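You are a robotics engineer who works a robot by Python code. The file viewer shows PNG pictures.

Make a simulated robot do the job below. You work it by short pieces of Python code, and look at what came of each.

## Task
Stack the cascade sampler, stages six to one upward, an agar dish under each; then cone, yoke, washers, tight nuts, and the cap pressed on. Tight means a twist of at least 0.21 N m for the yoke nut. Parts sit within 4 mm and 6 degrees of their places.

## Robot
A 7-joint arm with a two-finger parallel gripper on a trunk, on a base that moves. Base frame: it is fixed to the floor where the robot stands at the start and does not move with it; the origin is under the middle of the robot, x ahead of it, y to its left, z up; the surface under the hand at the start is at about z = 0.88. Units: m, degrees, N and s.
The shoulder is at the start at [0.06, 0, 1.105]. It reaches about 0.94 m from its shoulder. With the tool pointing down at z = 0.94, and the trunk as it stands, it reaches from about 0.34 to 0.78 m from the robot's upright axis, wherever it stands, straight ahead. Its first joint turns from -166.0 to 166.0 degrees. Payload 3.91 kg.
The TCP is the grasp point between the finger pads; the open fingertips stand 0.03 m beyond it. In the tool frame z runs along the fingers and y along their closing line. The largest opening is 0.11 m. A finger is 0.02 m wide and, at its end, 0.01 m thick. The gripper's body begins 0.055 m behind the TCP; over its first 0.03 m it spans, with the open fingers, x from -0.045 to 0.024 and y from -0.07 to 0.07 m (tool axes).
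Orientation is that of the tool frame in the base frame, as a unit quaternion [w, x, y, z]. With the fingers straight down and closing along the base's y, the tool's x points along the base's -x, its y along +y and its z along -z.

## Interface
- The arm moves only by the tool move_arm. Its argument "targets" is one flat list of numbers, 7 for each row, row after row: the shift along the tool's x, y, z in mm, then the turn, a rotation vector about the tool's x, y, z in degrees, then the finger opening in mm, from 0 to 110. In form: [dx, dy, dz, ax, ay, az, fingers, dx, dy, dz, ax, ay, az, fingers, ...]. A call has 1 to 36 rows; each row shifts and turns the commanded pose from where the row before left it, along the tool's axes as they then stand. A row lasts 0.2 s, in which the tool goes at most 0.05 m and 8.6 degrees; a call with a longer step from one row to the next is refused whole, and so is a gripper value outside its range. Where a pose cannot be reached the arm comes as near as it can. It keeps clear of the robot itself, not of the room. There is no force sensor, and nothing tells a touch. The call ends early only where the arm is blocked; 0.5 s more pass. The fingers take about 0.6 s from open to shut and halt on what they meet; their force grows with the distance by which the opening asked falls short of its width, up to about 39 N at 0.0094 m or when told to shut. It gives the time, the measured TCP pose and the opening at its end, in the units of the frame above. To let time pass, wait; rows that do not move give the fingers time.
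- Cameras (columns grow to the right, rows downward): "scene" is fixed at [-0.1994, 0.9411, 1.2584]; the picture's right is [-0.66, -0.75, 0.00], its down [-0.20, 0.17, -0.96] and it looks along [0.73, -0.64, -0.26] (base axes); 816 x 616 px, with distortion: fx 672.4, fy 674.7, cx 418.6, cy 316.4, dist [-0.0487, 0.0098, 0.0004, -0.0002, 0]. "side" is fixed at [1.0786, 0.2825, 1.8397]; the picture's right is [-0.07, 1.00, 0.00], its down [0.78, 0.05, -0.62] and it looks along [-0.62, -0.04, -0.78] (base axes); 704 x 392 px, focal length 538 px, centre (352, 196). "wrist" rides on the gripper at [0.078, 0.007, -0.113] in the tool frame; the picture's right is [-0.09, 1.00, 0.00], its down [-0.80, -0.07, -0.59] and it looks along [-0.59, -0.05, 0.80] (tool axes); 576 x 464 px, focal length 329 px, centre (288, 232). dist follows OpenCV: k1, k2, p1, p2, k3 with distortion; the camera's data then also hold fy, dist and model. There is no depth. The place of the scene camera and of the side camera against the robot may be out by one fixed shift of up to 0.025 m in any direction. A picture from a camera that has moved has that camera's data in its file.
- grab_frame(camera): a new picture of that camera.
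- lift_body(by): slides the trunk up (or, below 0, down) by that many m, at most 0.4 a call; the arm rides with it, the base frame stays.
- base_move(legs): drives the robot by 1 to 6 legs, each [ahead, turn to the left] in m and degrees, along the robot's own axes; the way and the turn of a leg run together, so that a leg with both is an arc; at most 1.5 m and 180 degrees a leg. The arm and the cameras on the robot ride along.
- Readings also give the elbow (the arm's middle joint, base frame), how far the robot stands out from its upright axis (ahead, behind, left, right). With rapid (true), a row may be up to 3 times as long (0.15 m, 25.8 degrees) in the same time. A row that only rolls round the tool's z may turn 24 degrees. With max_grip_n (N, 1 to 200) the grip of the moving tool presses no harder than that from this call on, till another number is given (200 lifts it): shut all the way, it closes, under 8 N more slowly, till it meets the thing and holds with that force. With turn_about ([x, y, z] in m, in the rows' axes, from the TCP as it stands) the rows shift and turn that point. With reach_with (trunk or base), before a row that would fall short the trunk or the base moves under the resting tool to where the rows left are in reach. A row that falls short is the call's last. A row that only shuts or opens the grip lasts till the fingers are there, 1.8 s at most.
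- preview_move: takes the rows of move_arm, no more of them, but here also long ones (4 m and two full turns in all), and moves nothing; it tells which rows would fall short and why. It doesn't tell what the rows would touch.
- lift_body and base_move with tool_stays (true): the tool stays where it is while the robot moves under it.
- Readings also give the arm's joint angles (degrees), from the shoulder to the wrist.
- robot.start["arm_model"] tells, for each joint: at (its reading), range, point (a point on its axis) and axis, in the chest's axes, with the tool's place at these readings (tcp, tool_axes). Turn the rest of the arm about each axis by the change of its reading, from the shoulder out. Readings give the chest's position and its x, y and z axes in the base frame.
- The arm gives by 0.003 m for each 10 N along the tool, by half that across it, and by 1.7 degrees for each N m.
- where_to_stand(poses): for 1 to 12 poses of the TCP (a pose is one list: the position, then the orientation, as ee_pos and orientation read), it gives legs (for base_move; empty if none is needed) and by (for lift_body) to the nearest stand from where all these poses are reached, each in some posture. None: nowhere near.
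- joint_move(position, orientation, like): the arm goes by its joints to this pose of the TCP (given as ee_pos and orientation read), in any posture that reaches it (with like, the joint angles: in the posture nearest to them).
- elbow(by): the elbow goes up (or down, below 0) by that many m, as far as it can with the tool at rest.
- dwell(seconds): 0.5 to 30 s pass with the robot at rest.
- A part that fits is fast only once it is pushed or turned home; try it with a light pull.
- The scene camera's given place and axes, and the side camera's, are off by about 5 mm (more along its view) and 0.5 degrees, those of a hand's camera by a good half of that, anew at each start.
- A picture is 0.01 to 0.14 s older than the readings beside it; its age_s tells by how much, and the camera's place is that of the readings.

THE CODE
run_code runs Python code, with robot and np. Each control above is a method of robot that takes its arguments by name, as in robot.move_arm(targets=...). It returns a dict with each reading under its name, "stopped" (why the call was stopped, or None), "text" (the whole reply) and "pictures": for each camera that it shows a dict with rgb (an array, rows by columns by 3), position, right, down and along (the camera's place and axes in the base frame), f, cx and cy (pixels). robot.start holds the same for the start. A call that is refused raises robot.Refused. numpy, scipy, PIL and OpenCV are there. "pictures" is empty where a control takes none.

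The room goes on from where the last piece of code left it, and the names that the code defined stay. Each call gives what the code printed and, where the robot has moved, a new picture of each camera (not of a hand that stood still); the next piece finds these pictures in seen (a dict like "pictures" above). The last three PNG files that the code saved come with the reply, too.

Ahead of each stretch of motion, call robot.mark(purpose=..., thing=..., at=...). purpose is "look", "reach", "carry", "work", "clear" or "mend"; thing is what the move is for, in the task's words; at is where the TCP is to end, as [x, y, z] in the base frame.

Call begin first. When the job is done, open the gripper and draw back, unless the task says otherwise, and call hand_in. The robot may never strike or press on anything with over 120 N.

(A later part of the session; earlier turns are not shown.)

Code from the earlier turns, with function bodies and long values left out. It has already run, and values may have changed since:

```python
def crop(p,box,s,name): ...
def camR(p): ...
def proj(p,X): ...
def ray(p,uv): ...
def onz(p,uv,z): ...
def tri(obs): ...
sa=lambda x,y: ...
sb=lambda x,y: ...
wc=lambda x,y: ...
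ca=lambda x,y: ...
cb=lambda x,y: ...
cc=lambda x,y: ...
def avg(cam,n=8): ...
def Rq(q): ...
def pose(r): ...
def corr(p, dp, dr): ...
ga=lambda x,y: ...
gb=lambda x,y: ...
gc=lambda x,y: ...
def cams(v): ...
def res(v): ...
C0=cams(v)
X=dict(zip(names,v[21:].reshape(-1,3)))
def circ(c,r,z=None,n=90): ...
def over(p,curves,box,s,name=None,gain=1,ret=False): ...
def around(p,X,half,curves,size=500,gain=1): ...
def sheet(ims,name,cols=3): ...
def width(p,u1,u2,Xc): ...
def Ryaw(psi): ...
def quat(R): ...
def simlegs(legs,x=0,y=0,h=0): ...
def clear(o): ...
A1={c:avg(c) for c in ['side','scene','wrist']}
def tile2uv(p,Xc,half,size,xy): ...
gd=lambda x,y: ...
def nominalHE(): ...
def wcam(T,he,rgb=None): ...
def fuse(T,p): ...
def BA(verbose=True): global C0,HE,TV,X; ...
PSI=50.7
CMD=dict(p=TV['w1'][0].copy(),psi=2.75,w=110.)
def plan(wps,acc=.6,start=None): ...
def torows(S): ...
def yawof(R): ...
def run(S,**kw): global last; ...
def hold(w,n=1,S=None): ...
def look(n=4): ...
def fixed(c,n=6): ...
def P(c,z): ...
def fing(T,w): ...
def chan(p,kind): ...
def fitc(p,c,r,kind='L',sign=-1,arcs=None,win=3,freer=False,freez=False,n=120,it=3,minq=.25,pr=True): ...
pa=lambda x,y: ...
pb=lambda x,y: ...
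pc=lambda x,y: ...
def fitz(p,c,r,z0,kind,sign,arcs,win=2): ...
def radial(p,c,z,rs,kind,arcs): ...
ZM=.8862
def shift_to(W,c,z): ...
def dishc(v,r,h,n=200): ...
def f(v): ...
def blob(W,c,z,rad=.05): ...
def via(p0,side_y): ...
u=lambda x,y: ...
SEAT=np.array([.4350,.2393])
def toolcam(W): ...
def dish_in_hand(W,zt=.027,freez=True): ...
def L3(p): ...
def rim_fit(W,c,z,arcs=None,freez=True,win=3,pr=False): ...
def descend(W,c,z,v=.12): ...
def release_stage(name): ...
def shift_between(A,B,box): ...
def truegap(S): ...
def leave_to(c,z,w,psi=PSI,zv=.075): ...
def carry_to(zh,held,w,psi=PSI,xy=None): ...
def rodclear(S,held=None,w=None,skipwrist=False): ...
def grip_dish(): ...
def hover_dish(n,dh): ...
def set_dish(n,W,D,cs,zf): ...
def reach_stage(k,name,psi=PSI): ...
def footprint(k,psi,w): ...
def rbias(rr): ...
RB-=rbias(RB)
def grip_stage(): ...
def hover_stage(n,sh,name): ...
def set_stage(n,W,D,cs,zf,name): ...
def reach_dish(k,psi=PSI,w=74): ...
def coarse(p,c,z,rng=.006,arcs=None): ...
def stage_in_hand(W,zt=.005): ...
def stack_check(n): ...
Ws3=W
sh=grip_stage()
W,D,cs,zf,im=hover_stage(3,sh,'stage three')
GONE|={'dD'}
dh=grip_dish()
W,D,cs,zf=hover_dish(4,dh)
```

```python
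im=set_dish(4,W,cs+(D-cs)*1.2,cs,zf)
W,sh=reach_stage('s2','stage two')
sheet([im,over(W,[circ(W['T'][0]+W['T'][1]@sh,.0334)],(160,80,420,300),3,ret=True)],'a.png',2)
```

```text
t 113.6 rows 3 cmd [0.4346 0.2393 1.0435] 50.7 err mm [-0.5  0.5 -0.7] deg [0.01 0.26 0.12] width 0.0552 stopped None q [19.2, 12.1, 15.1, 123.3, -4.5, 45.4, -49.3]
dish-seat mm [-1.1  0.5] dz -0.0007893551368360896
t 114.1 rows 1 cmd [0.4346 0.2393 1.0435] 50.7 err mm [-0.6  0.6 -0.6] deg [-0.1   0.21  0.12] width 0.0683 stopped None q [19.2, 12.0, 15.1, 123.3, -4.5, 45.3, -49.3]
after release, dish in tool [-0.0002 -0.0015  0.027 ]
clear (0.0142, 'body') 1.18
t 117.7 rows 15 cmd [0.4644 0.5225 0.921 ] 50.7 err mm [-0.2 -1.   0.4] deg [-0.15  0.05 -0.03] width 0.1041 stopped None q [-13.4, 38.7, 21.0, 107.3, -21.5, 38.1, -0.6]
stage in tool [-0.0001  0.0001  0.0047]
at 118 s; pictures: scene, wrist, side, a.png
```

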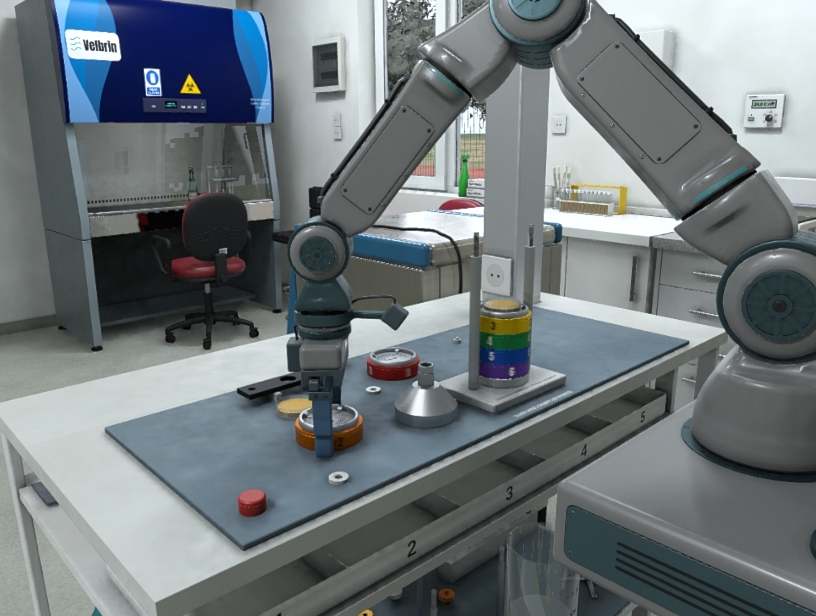

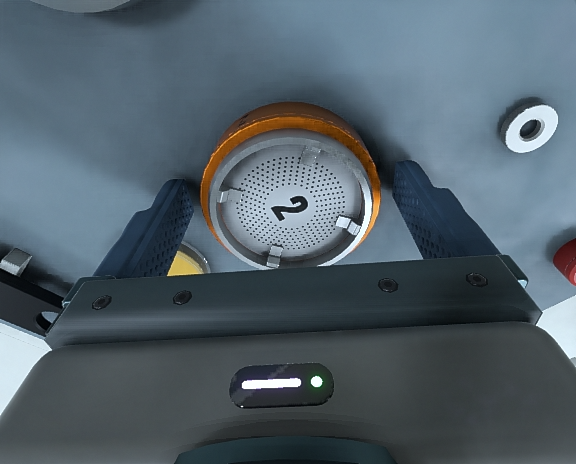

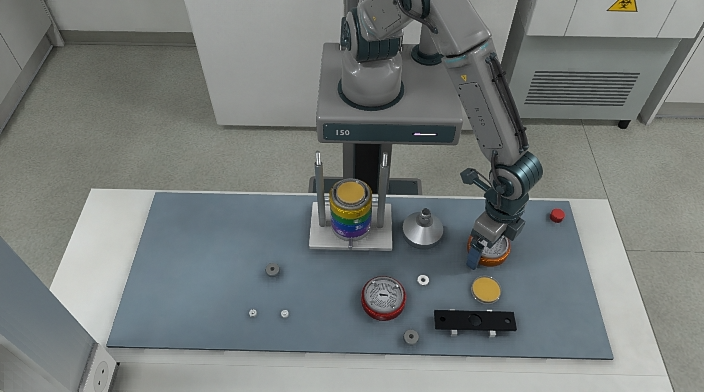

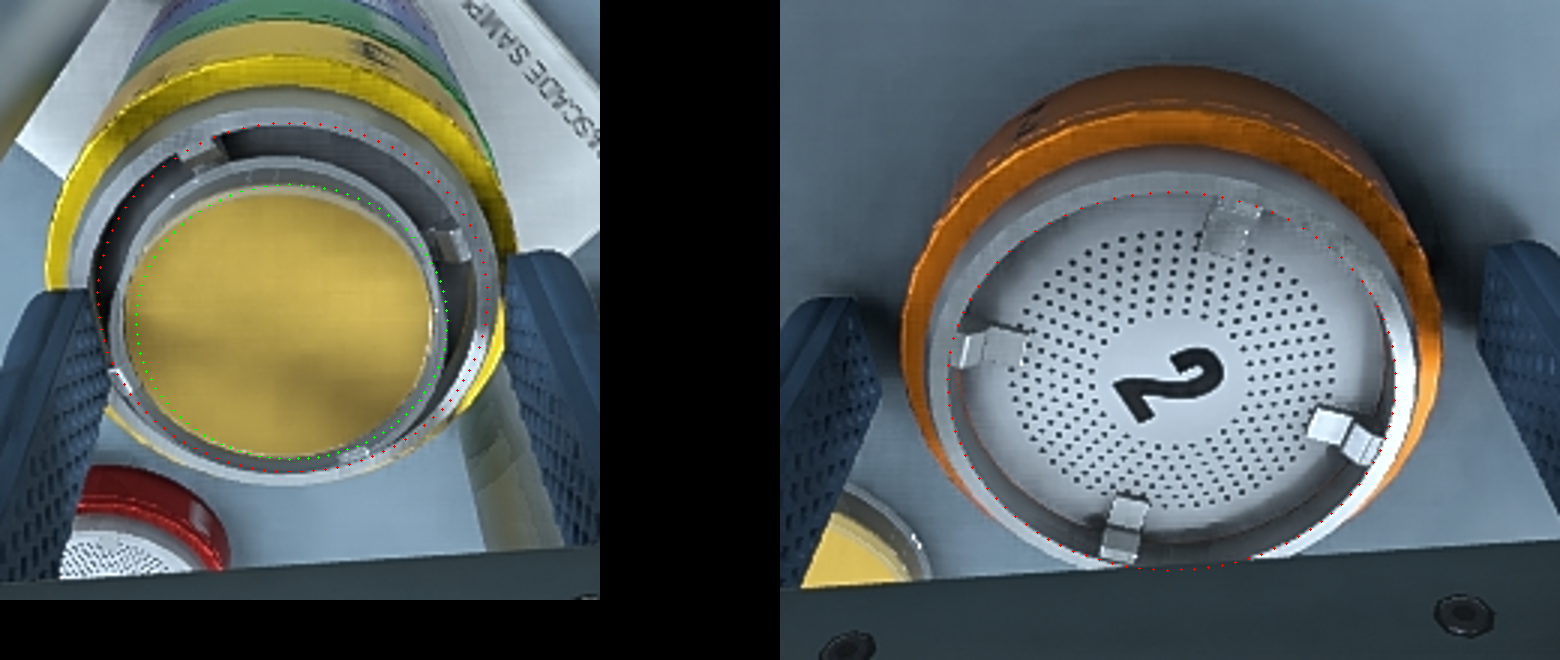

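```python
Ws2=W
Sc=fixed('scene',10); Sd=fixed('side',10)
for b in [(303,238,322,256),(380,240,399,257)]: print('side',shift_between(A1['side'],Sd,b))
for b in [(482,398,504,416),(555,372,572,390)]: print('scene',shift_between(A1['scene'],Sc,b))
print('rods',shift_between(A1['scene'],Sc,(468,228,483,262)),shift_between(A1['scene'],Sc,(523,222,538,255)))
cd,_=fitc(Sd,P(SEAT,1.0157),.0262,'R',win=2,freer=True)
cur=[circ(SEAT,.042,.9155+.022*i) for i in range(5)]+[circ(SEAT,.0363,1.011)]
sheet([around(Sc,P(SEAT,.965),.075,cur,size=800),around(Sd,P(SEAT,.97),.075,cur,size=800),around(Sc,P(SEAT,.965),.075,[],size=800),around(Sd,P(SEAT,.97),.075,[],size=800)],'a.png',2)
```

```text
side (array([-0.31,  0.4 ], dtype=float32), 0.951)
side (array([-0.  ,  0.78], dtype=float32), 0.997)
scene (array([-0.11,  0.61], dtype=float32), 0.99)
scene (array([-0.13,  0.09], dtype=float32), 0.996)
rods (array([-0.13, -0.06], dtype=float32), 0.986) (array([-0.1 , -0.24], dtype=float32), 0.927)
fit [0.4373 0.2381 1.0157] r 0.02642 n 116 / 120 med px 0.12
at 118 s; pictures: a.png
```

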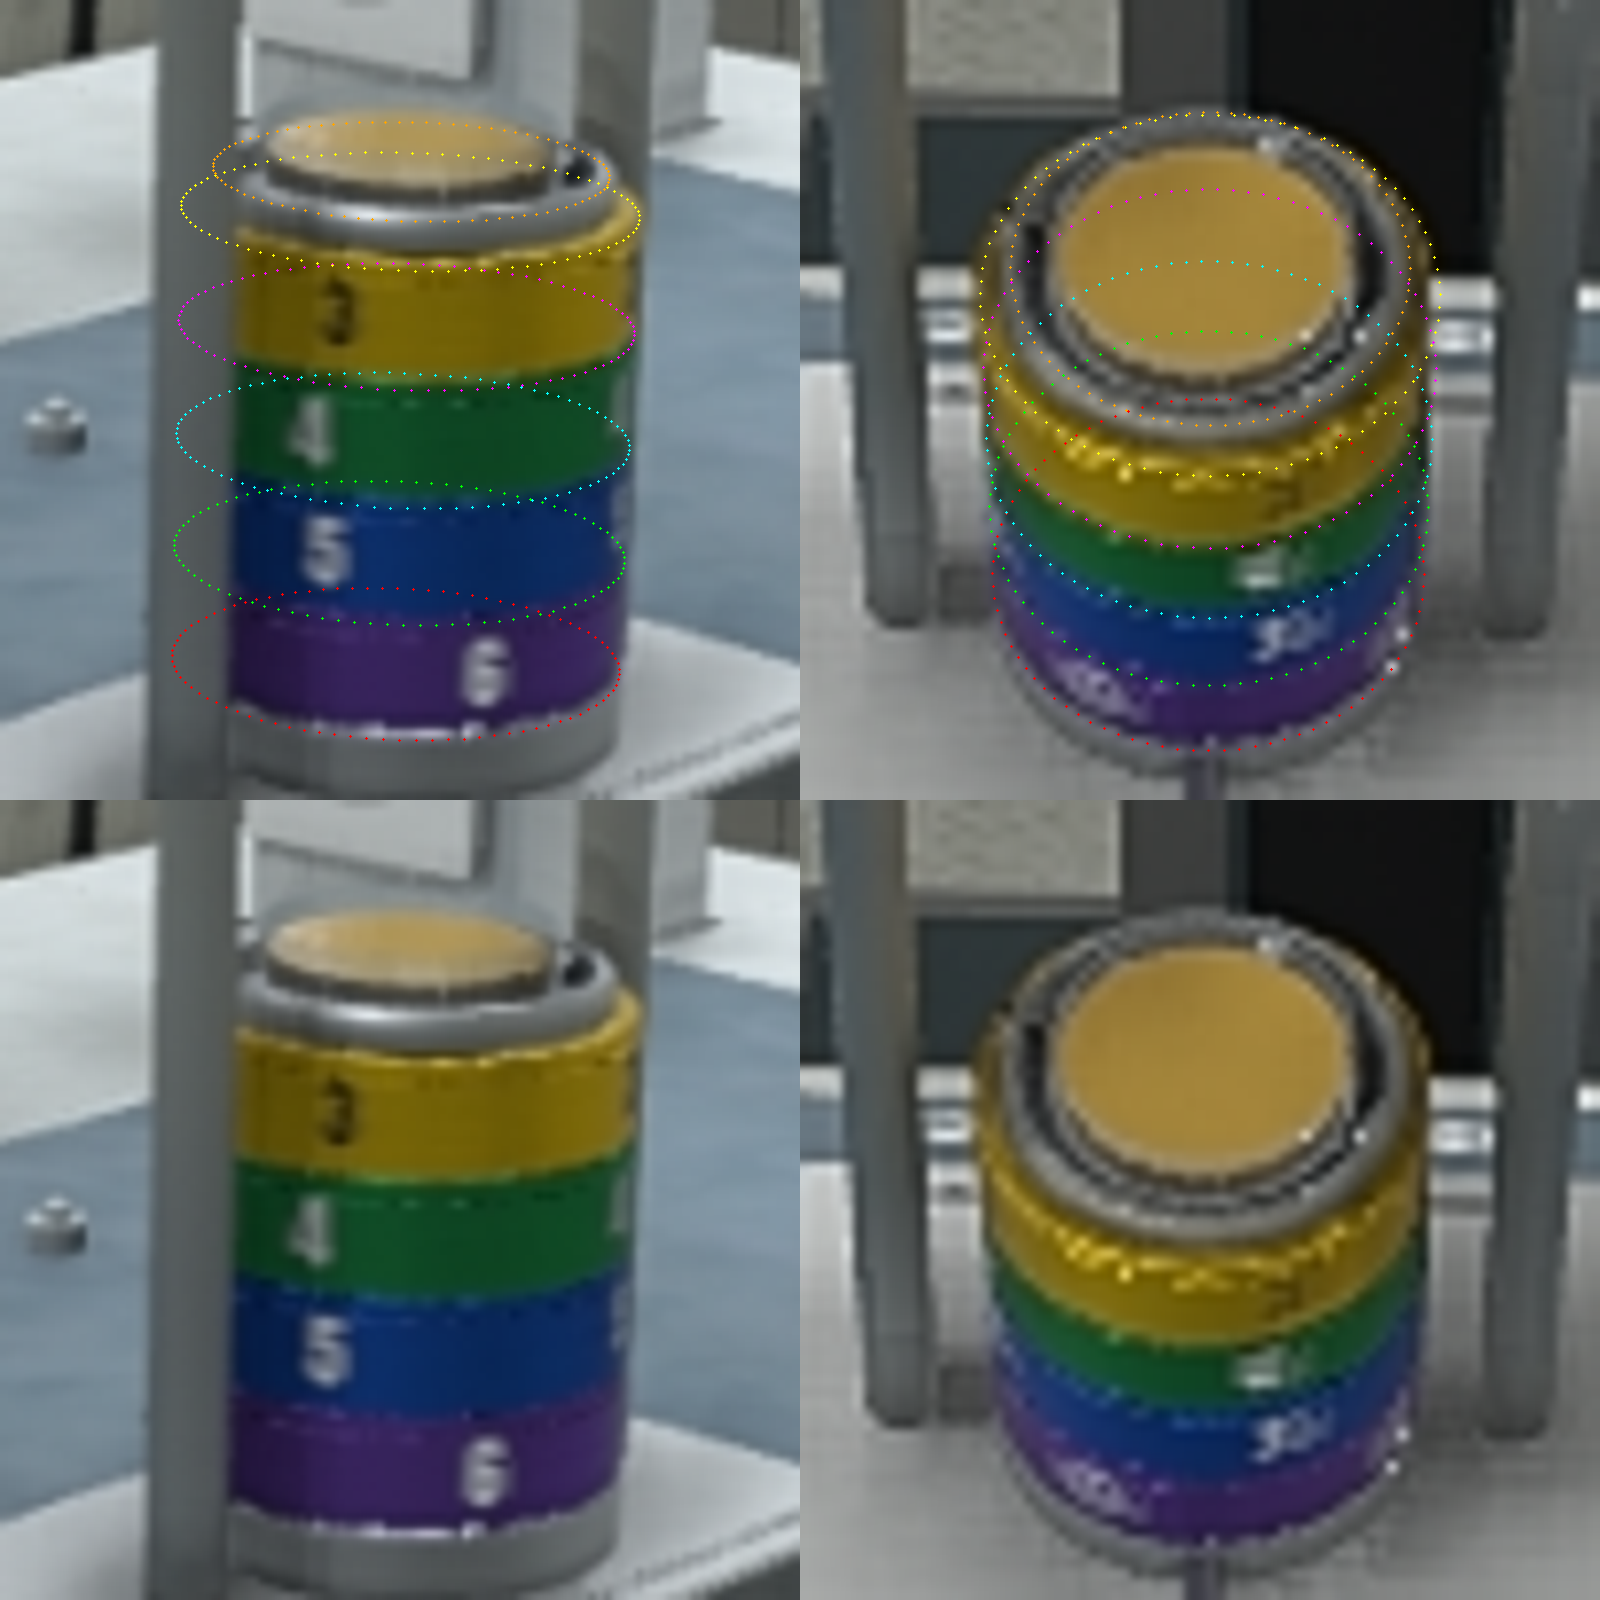

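```python
def prof(p,r0,r1,c0,c1,ax): return p['rgb'][r0:r1,c0:c1].astype(float).mean(2).mean(ax).round(0)
for nm,p in [('before',A1['side']),('now',Sd)]:
    print(nm,'front edge L',prof(p,244,255,378,389,1)); print(nm,'front edge R',prof(p,242,253,312,324,1))
    print(nm,'left edge',prof(p,236,246,387,397,0)); print(nm,'right edge',prof(p,234,244,304,314,0))
for nm,p in [('before',A1['scene']),('now',Sc)]:
    print(nm,'corner',prof(p,398,416,492,497,1)); print(nm,'rodL',prof(p,330,345,465,484,0))
ims=[over(p,[],(300,215,402,262),8,ret=True) for p in (A1['side'],Sd)]+[over(p,[],(455,365,575,420),6.8,ret=True) for p in (A1['scene'],Sc)]
sheet(ims,'a.png',2)
```

```text
before front edge L [185. 186. 188. 194. 117. 106. 106.  75.  84.  87.  92.]
before front edge R [191. 194. 192. 208. 179. 112. 123.  82.  76.  83.  93.]
before left edge [185. 186. 185. 188. 202.  69.  58.  66.  71.  72.]
before right edge [ 98.  94.  91.  86.  75. 126. 202. 194. 192. 191.]
now front edge L [149. 153. 153. 158. 119. 105. 104.  55.  65.  69.  72.]
now front edge R [163. 167. 165. 178. 172. 108. 120.  78.  73.  76.  83.]
now left edge [149. 151. 150. 152. 166.  57.  43.  52.  57.  59.]
now right edge [ 94.  92.  89.  85.  75. 124. 179. 170. 170. 167.]
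before corner [203. 196. 202. 207. 209. 209. 191. 148. 108.  92.  87.  87.  82.  81.  63.  54.  63.  71.]
before rodL [177. 170. 163. 158. 120.  94.  96.  98.  97.  94.  92.  90.  89.  88.  98. 118. 122. 123. 128.]
now corner [152. 150. 158. 166. 170. 173. 172. 143. 106.  89.  85.  84.  80.  78.  62.  53.  61.  68.]
now rodL [135. 136. 136. 131. 105.  90.  91.  91.  90.  88.  86.  84.  83.  78.  63.  43.  36.  33.  35.]
at 118 s; pictures: a.png
```

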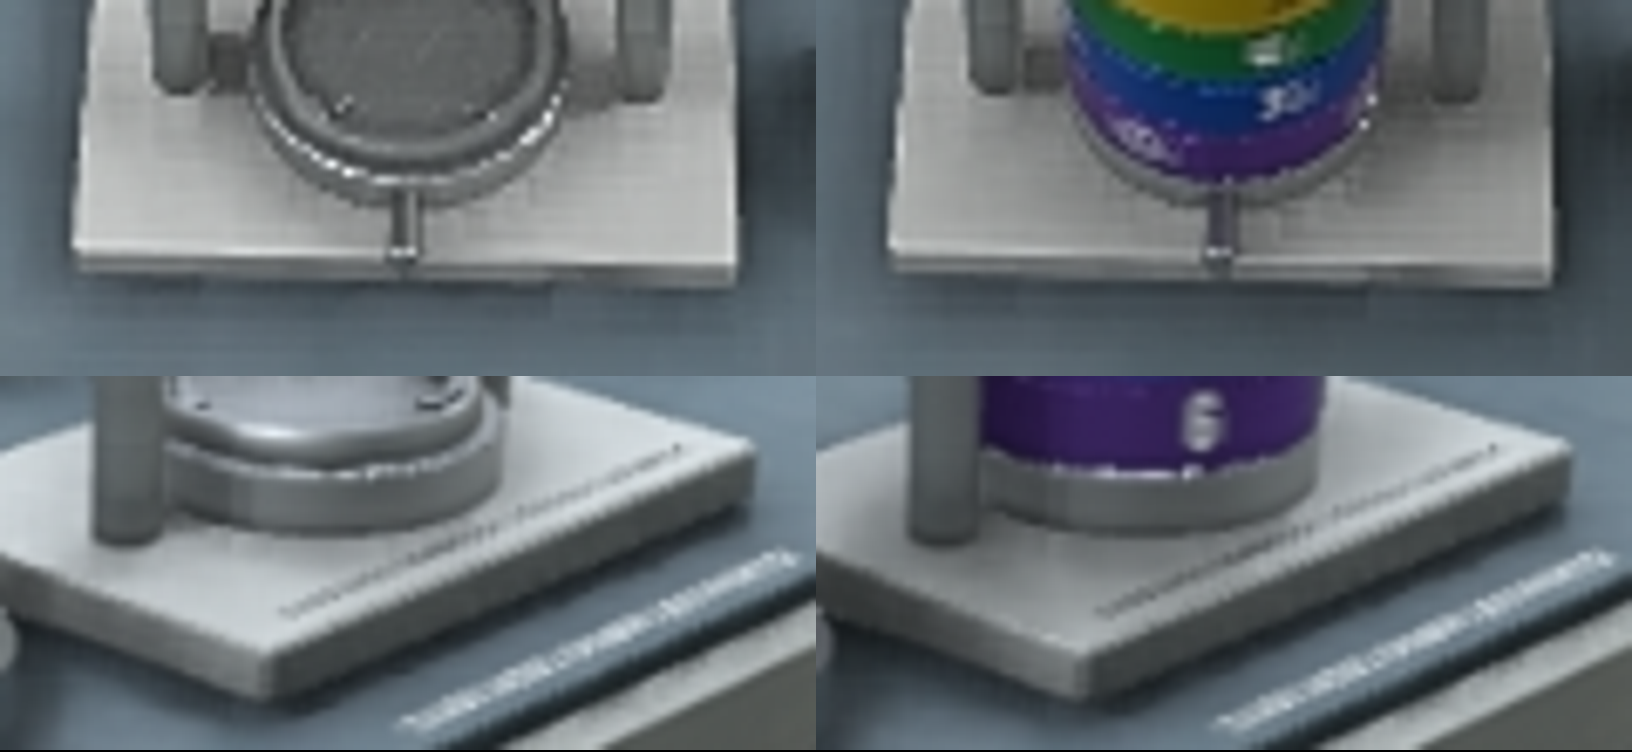

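```python
sh=grip_stage()
W,D,cs,zf,im=hover_stage(4,sh,'stage two'); print(zf)
dz=W['T'][0][2]-CMD['p'][2]+.0005
cs,_=fitc(W,P(SEAT+[.002,-.0015],1.0116+dz-.0075),RB,'S',sign=1,win=2,arcs=[(185,275)]); print('stage-seat mm',(D-cs)[:2]*1000)
rt,_=fitc(W,X['rodR_top'],.0034,'L',sign=0,win=4,freer=True); rs_,_=fitc(W,X['rodR_sh'],.007,'L',sign=-1,win=4,arcs=[(150,330)])
over(W,[circ(cs,RB),circ(D,.0334)]+[circ(SEAT,.042,.9155+.022*i+dz,200) for i in range(5)],(200,40,380,170),8,'a.png')
over(W,[circ(rt,.0034),circ(rs_,.007)],(50,100,200,260),6,'b.png')
```

```text
t 118.9 rows 1 cmd [0.4644 0.5225 0.921 ] 50.7 err mm [-0.1 -0.7  0.5] deg [-0.2   0.16 -0.03] width 0.0826 stopped None q [-13.5, 38.7, 21.0, 107.2, -21.5, 38.2, -0.6]
held [-0.0001  0.      0.0047]
clear (0.0108, 'held') 1.2
t 122.3 rows 15 cmd [0.4348 0.2384 1.0683] 50.7 err mm [-0. -0. -1.] deg [-0.1  -0.05 -0.03] width 0.0826 stopped None q [18.6, 9.6, 13.9, 121.7, -3.2, 49.0, -50.7]
fit [0.4361 0.2386 1.0033] r 0.03759 n 30 / 30 med px 0.21
in hand [-0.0001  0.      0.0047] TCP [0.4345 0.2386 1.067 ] stage-seat mm [-1.7  0. ]
1.038273898537028
fit [0.4361 0.2386 1.0033] r 0.03759 n 30 / 30 med px 0.20
stage-seat mm [-1.6582  0.0458]
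fit [0.4378 0.1798 1.1245] r 0.00297 n 120 / 120 med px 0.09
fit [0.4374 0.1797 1.0928] r 0.00700 n 52 / 61 med px 0.20
at 122 s; pictures: scene, wrist, side, a.png, b.png
```

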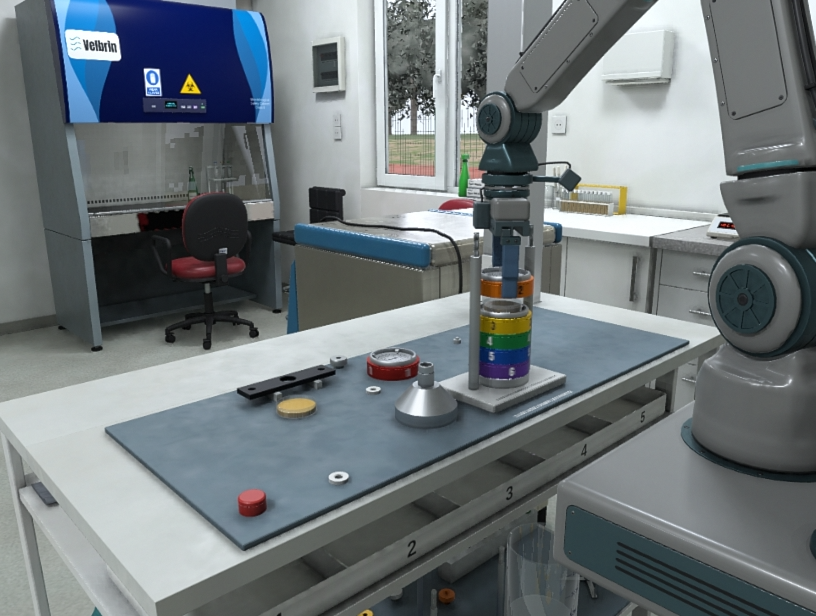

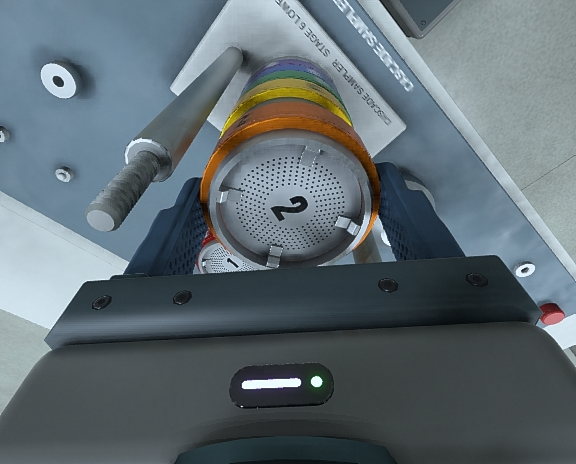

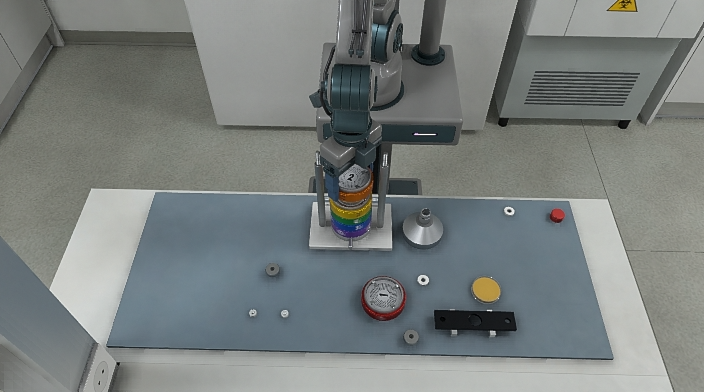

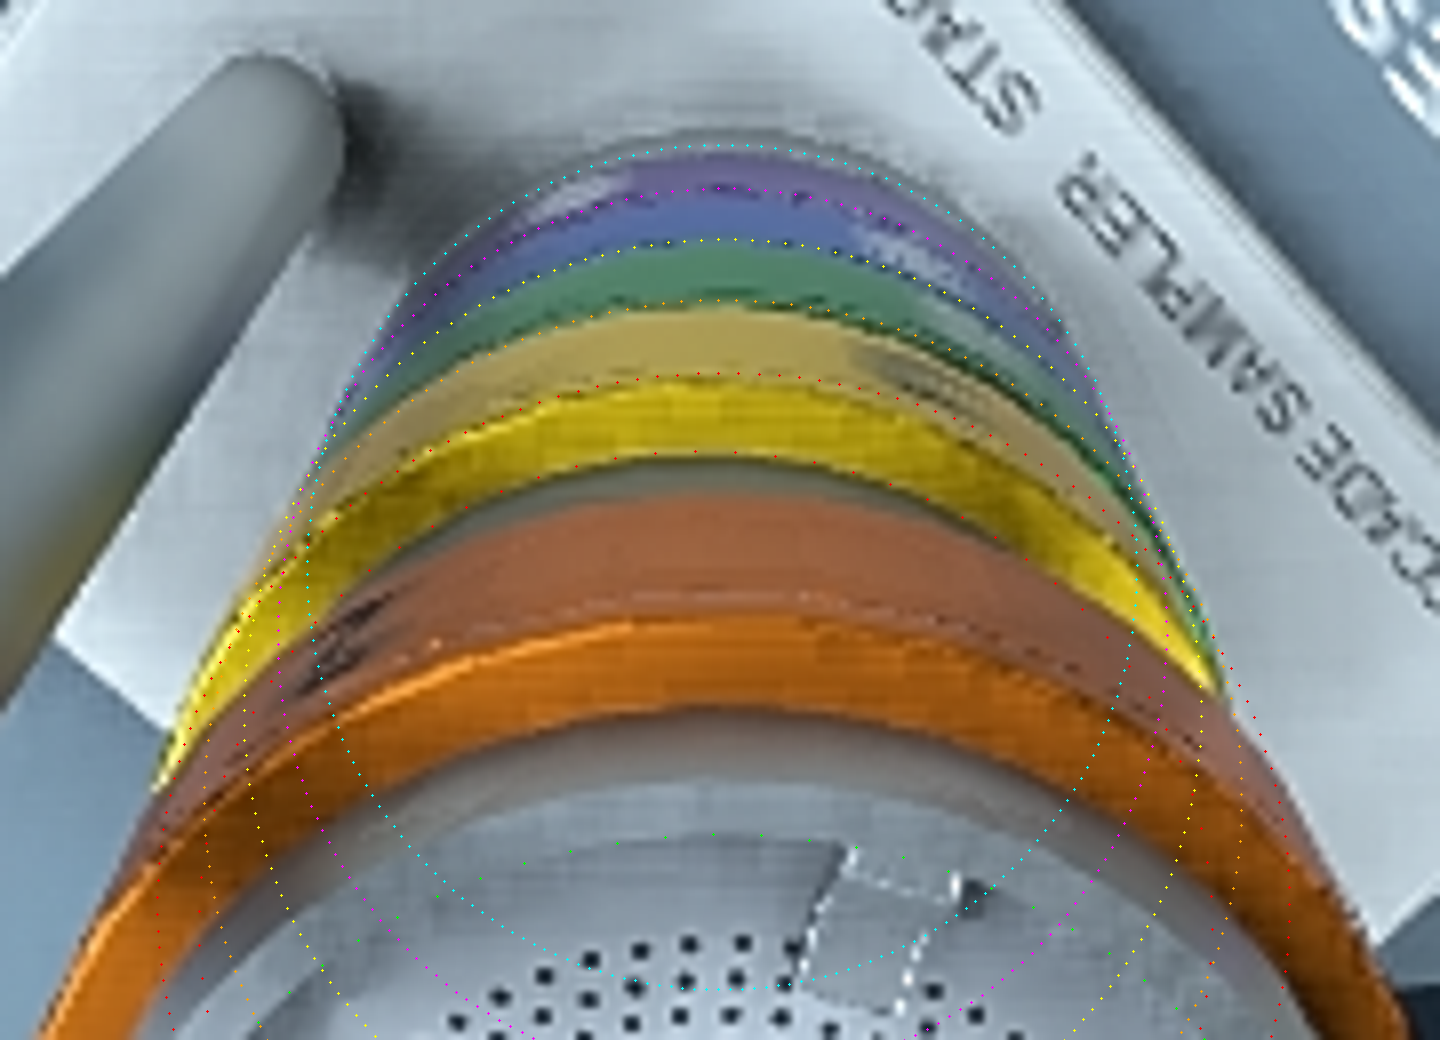

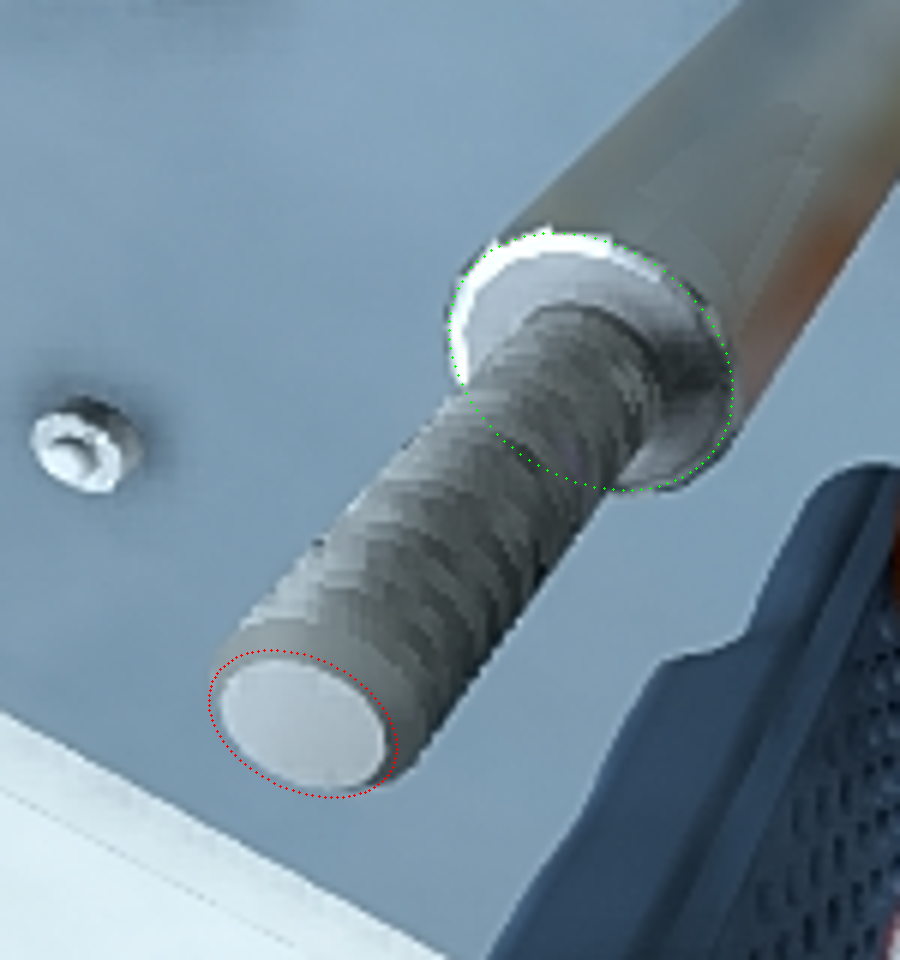

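```python
Wrod=W
zr=set_stage(4,W,D,np.array([.4358,.2391,0]),zf+.0002,'stage two'); GONE|={'s2'}
for psi in (50.7,40,30): print(psi,footprint('dE',psi,.070))
def reach_dish(k,psi=PSI,w=74,z=ZM+.0378):
    S=leave_to(X[k],z,w,psi); pv=robot.preview_move(targets=torows(S))['text']; assert 'every row' in pv,pv
    robot.mark(purpose="reach",thing="agar dish",at=L3(P(X[k],z)))
    run(S); W=look(4); dh=dish_in_hand(W,zt=.0277); print('dish in tool',dh,dish_in_hand(W,zt=.0277,freez=False))
    return W,dh
X['dE'][:2]=(X['dE'][:2]+fitc(C0['w2'],X['dE'],.0261,'R',win=3,pr=False)[0][:2])/2; print(X['dE'])
W,dh=reach_dish('dE',w=70)
sheet(stack_check(5),'a.png',2)
```

```text
t 123.4 rows 4 cmd [0.4356 0.2387 1.0383] 50.7 err mm [-0.   0.6  0.3] deg [-0.1  -0.05 -0.03] width 0.0826 stopped None q [17.9, 12.7, 13.6, 123.5, -4.4, 44.3, -49.4]
seated: in hand [-0.0002  0.      0.0049] dz -3.4681738518393956e-05
t 124.0 rows 1 cmd [0.4356 0.2387 1.0383] 50.7 err mm [-0.   0.7  0.2] deg [-0.05  0.1  -0.03] width 0.0968 stopped None q [17.9, 12.7, 13.6, 123.5, -4.4, 44.3, -49.4]
after release [-0.0001 -0.      0.0046] rim z by command 1.0337056533395925 by reading 1.0335426685124574
50.7 [(0.0102, 'y8'), (0.0116, 'y7')]
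40 [(0.0152, 'y7'), (0.0161, 'y8')]
30 [(0.0212, 'y7'), (0.0215, 'y6')]
[0.5622 0.5116 0.8952]
clear (0.013, 'body') 1.18
t 127.5 rows 15 cmd [0.5617 0.5111 0.924 ] 50.7 err mm [ 1.8  1.8 -0.2] deg [ 0.01  0.26 -0.03] width 0.0696 stopped None q [-10.5, 46.8, 19.3, 88.8, -19.0, 47.9, -10.8]
dish in tool [ 0.0014 -0.0006  0.0274] [ 0.0013 -0.0006  0.0277]
rim by scene [0.4356 0.2398 1.0333] expected 1.033
at 127 s; pictures: scene, wrist, side, a.png
```

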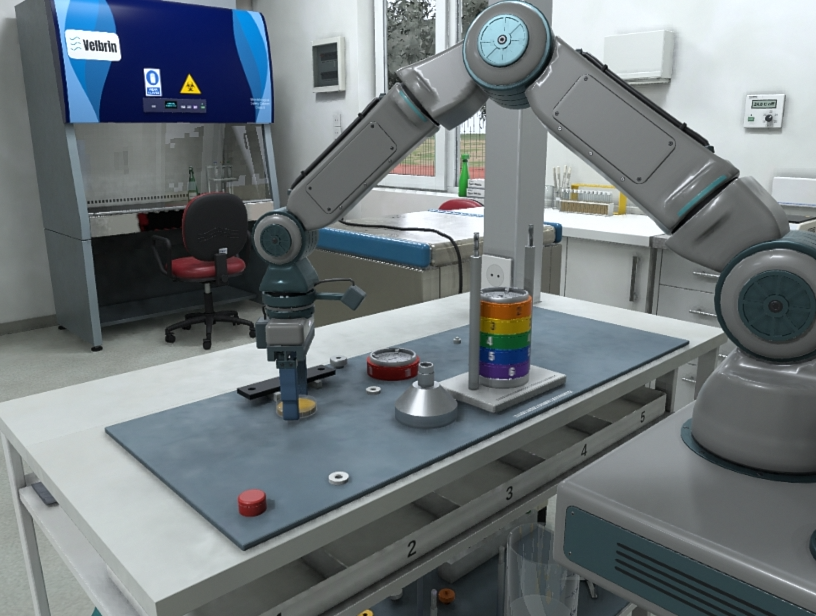

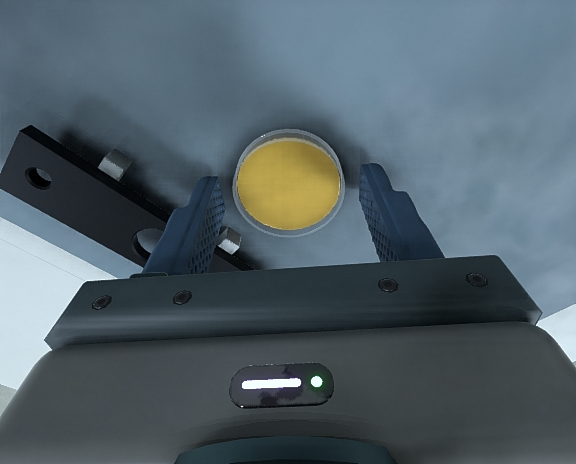

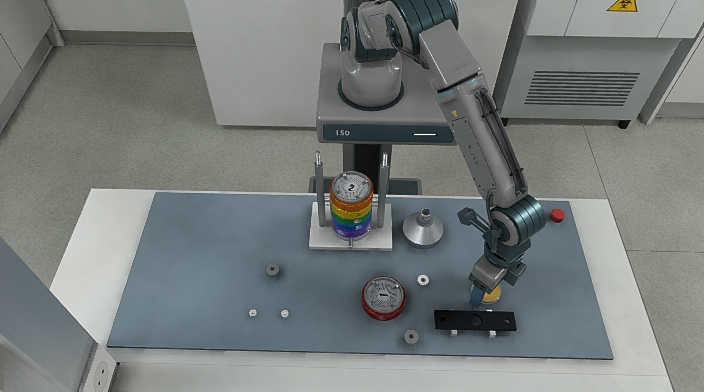

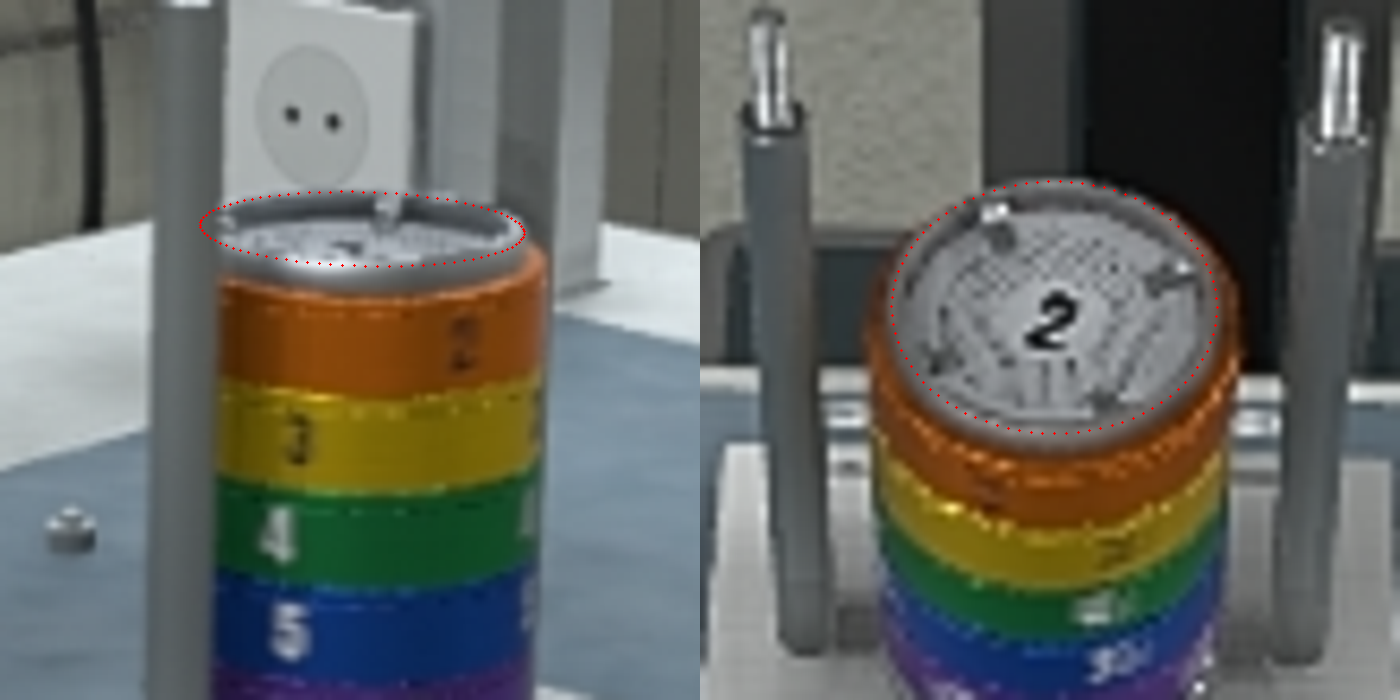

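```python
WdE=W; GONE|={'dE'}
_dih=dish_in_hand
def dish_in_hand(W,zt=.0275,freez=True): return _dih(W,zt,freez)
dh=grip_dish()
W,D,cs,zf=hover_dish(5,dh); print(zf)
```

```text
t 129.1 rows 1 cmd [0.5617 0.5111 0.924 ] 50.7 err mm [1.4 1.7 0. ] deg [-0.2   0.16 -0.03] width 0.0553 stopped None q [-10.6, 46.8, 19.2, 88.9, -19.1, 47.9, -10.7]
held [0.001  0.0002 0.0275] [0.0008 0.0002 0.0277]
clear (0.0183, 'held') 1.19
t 132.3 rows 14 cmd [0.4357 0.2391 1.0813] 50.7 err mm [ 0.   0.3 -0.9] deg [ 0.    0.   -0.13] width 0.0553 stopped None q [19.7, 8.5, 15.2, 120.5, -2.9, 51.3, -50.8]
fit [0.4361 0.2398 1.0336] r 0.03340 n 55 / 67 med px 0.11
fit [0.4362 0.2399 1.033 ] r 0.03340 n 55 / 67 med px 0.10
fit [0.4362 0.2399 1.0336] r 0.03630 n 53 / 67 med px 0.10
in hand [ 0.0009 -0.      0.0275] [ 0.0007 -0.      0.0278] TCP [0.4354 0.2398 1.0809] dish-seat mm [-1.3 -0.7]
1.0653000000000001
at 132 s; pictures: scene, wrist, side, a.png
```

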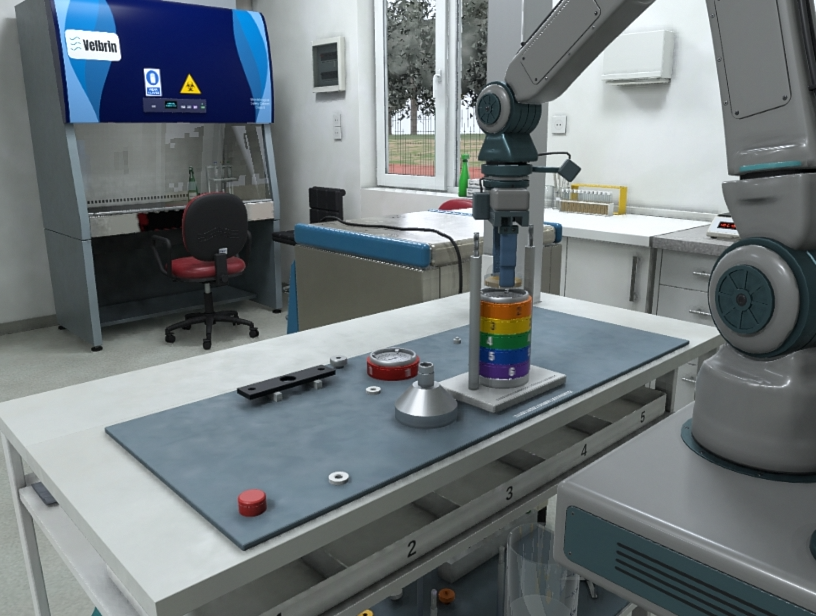

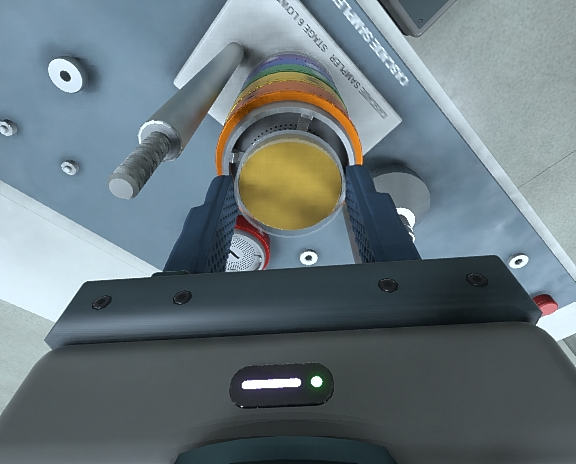

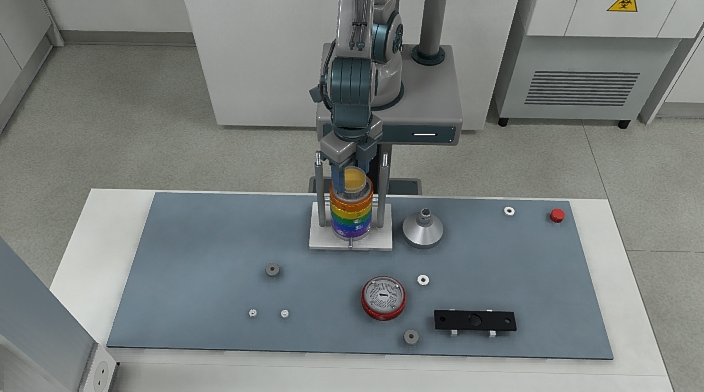

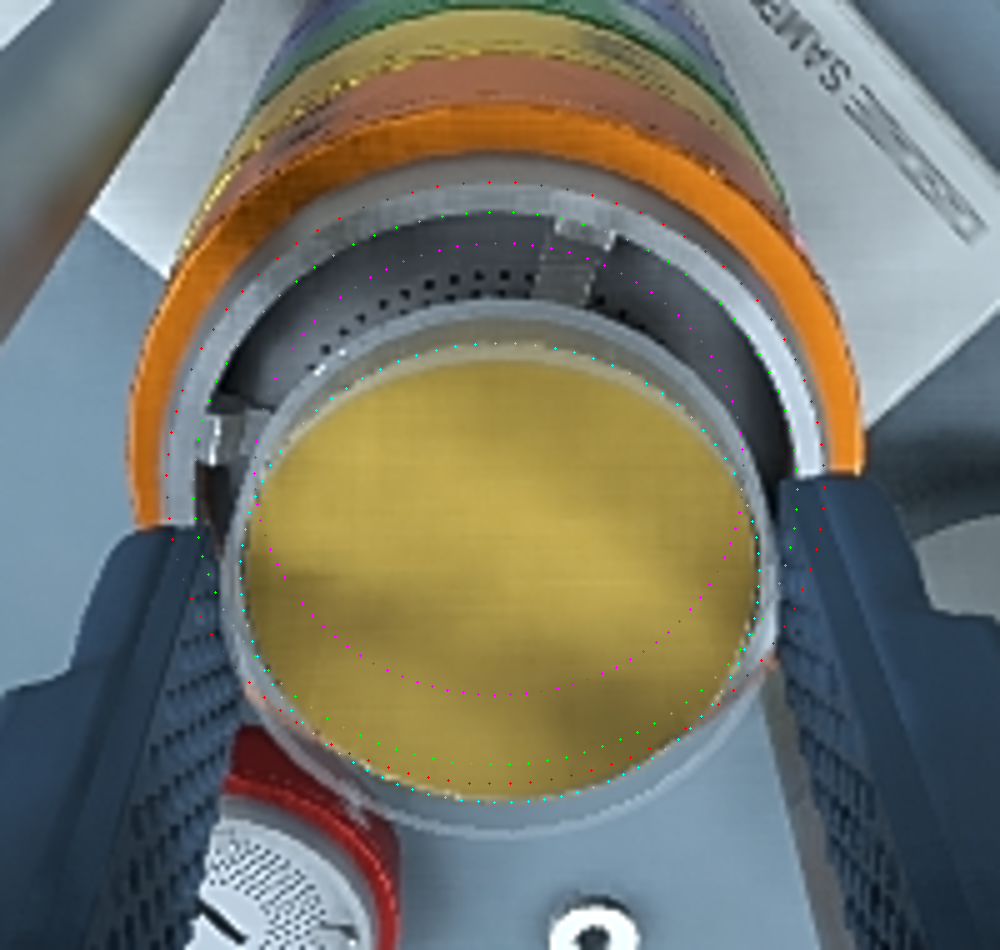

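```python
im=set_dish(5,W,cs+(D-cs)*1.3,cs,1.0660)
W,sh=reach_stage('s1','stage one')
sheet([im,over(W,[circ(W['T'][0]+W['T'][1]@sh,.0334)],(160,80,420,300),3,ret=True)],'a.png',2)
Sd=fixed('side'); cd,_=fitc(Sd,P(SEAT,1.0377),.0262,'R',win=2,freer=True)
```

```text
t 133.2 rows 3 cmd [0.4365 0.2396 1.0662] 50.7 err mm [-0.8  1.5 -0.8] deg [ 0.    0.   -0.13] width 0.0553 stopped None q [19.4, 10.0, 15.1, 121.4, -3.5, 49.0, -50.1]
dish-seat mm [0.1 0.2] dz -0.0011888127826100714
t 133.8 rows 1 cmd [0.4365 0.2396 1.0662] 50.7 err mm [-1.1  1.5 -0.8] deg [-0.1  -0.05 -0.13] width 0.0682 stopped None q [19.4, 10.0, 15.1, 121.5, -3.5, 48.9, -50.1]
after release, dish in tool [ 0.0012 -0.0001  0.027 ]
clear (0.0141, 'finger') 1.18
t 136.6 rows 12 cmd [0.5974 0.3122 0.921 ] 50.7 err mm [-0.7  0.2 -1.4] deg [ 0.11  0.31 -0.13] width 0.1038 stopped None q [7.7, 44.0, 14.8, 93.9, -14.6, 44.1, -34.1]
stage in tool [-0.0001  0.0003  0.0053]
fit [0.4363 0.2395 1.0377] r 0.02638 n 117 / 120 med px 0.20
at 137 s; pictures: scene, wrist, side, a.png
```

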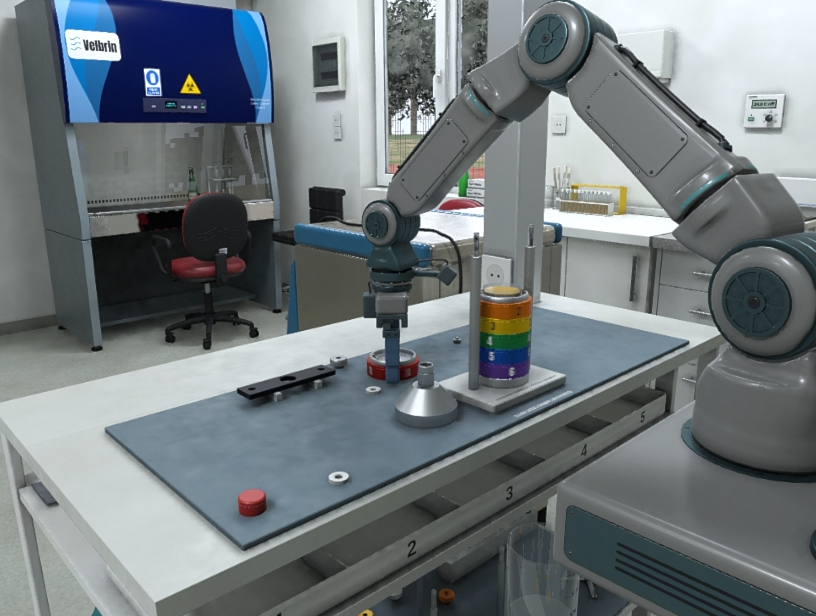

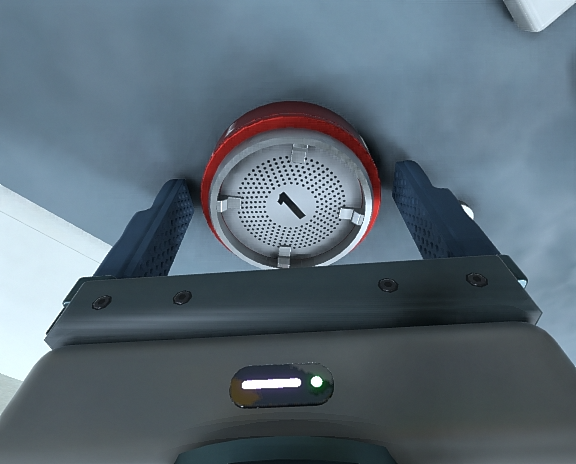

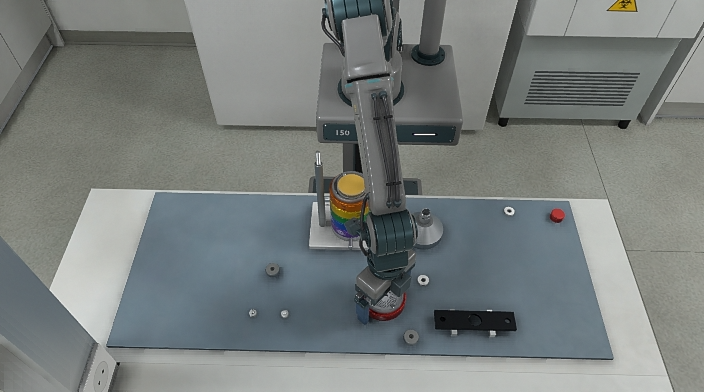

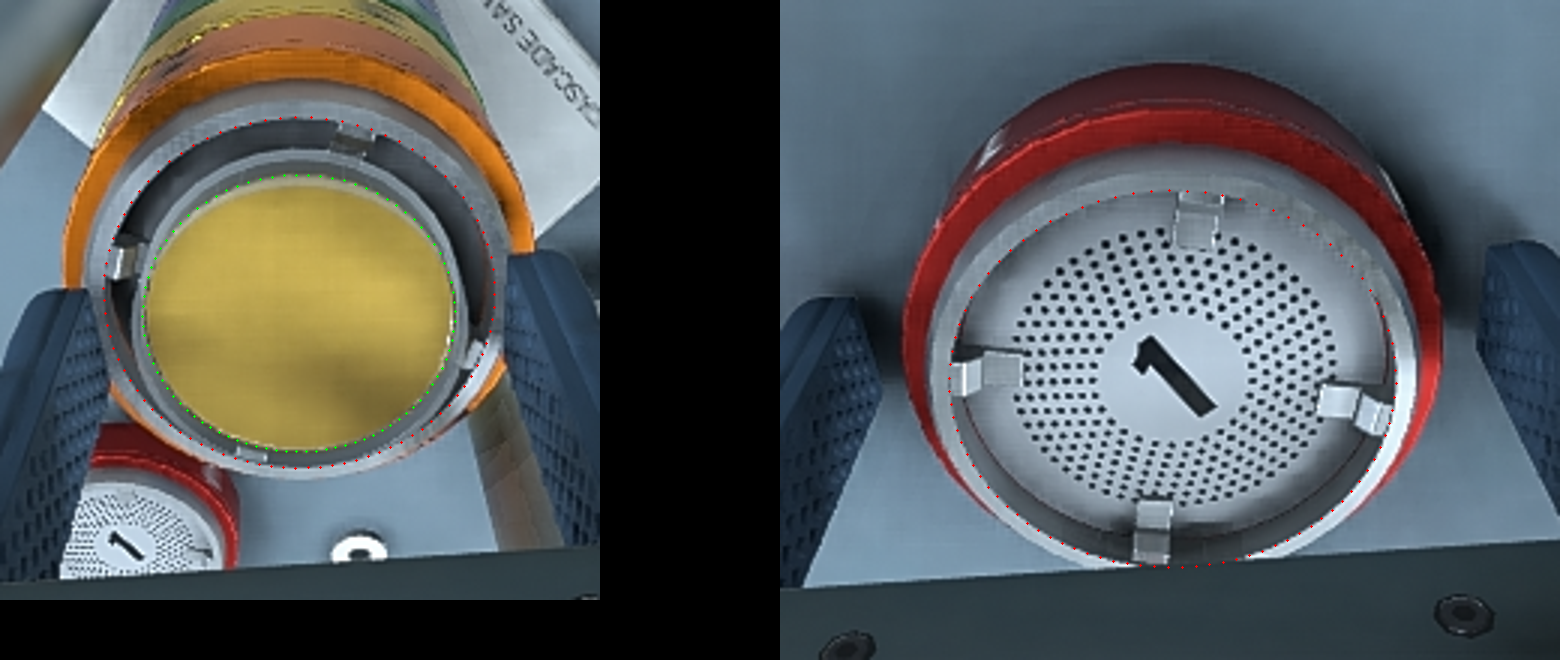

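```python
sh=grip_stage()
W,D,cs,zf,im=hover_stage(5,sh,'stage one'); print(zf)
rt,_=fitc(W,X['rodR_top'],.003,'L',sign=0,win=4,freer=True)
Sc=fixed('scene',10); Sd=fixed('side',10); c=X['cone']
cur=[circ(c,.042,ZM),circ(c,.042,ZM+.016),circ(c,.0175,ZM+.047),circ(c,.0105,ZM+.047),circ(c,.0105,ZM+.062),circ(c,.0095,.9602)]
sheet([around(Sc,P(c,.92),.052,cur,size=800),around(Sc,P(c,.92),.052,[],size=800),around(C0['w1'],P(c,.92),.06,cur,size=800),im],'a.png',2)
```

```text
t 137.8 rows 1 cmd [0.5974 0.3122 0.921 ] 50.7 err mm [-1.1  0.1 -1.5] deg [ 0.11  0.31 -0.13] width 0.0833 stopped None q [7.7, 44.0, 14.8, 94.0, -14.6, 44.0, -34.1]
held [-0.0001  0.      0.005 ]
clear (0.0108, 'held') 1.19
t 140.7 rows 12 cmd [0.4349 0.2384 1.0906] 50.7 err mm [ 1.   1.8 -0.5] deg [ 0.11  0.31 -0.13] width 0.0833 stopped None q [20.7, 7.7, 16.1, 119.7, -2.5, 53.0, -51.1]
fit [0.4365 0.2404 1.0258] r 0.03759 n 28 / 30 med px 0.11
in hand [-0.0001  0.      0.005 ] TCP [0.4345 0.2404 1.0898] stage-seat mm [-1.9  0.1]
1.0606376293372632
fit [0.4387 0.1793 1.1245] r 0.00349 n 44 / 120 med px 0.64
at 141 s; pictures: scene, wrist, side, a.png
```

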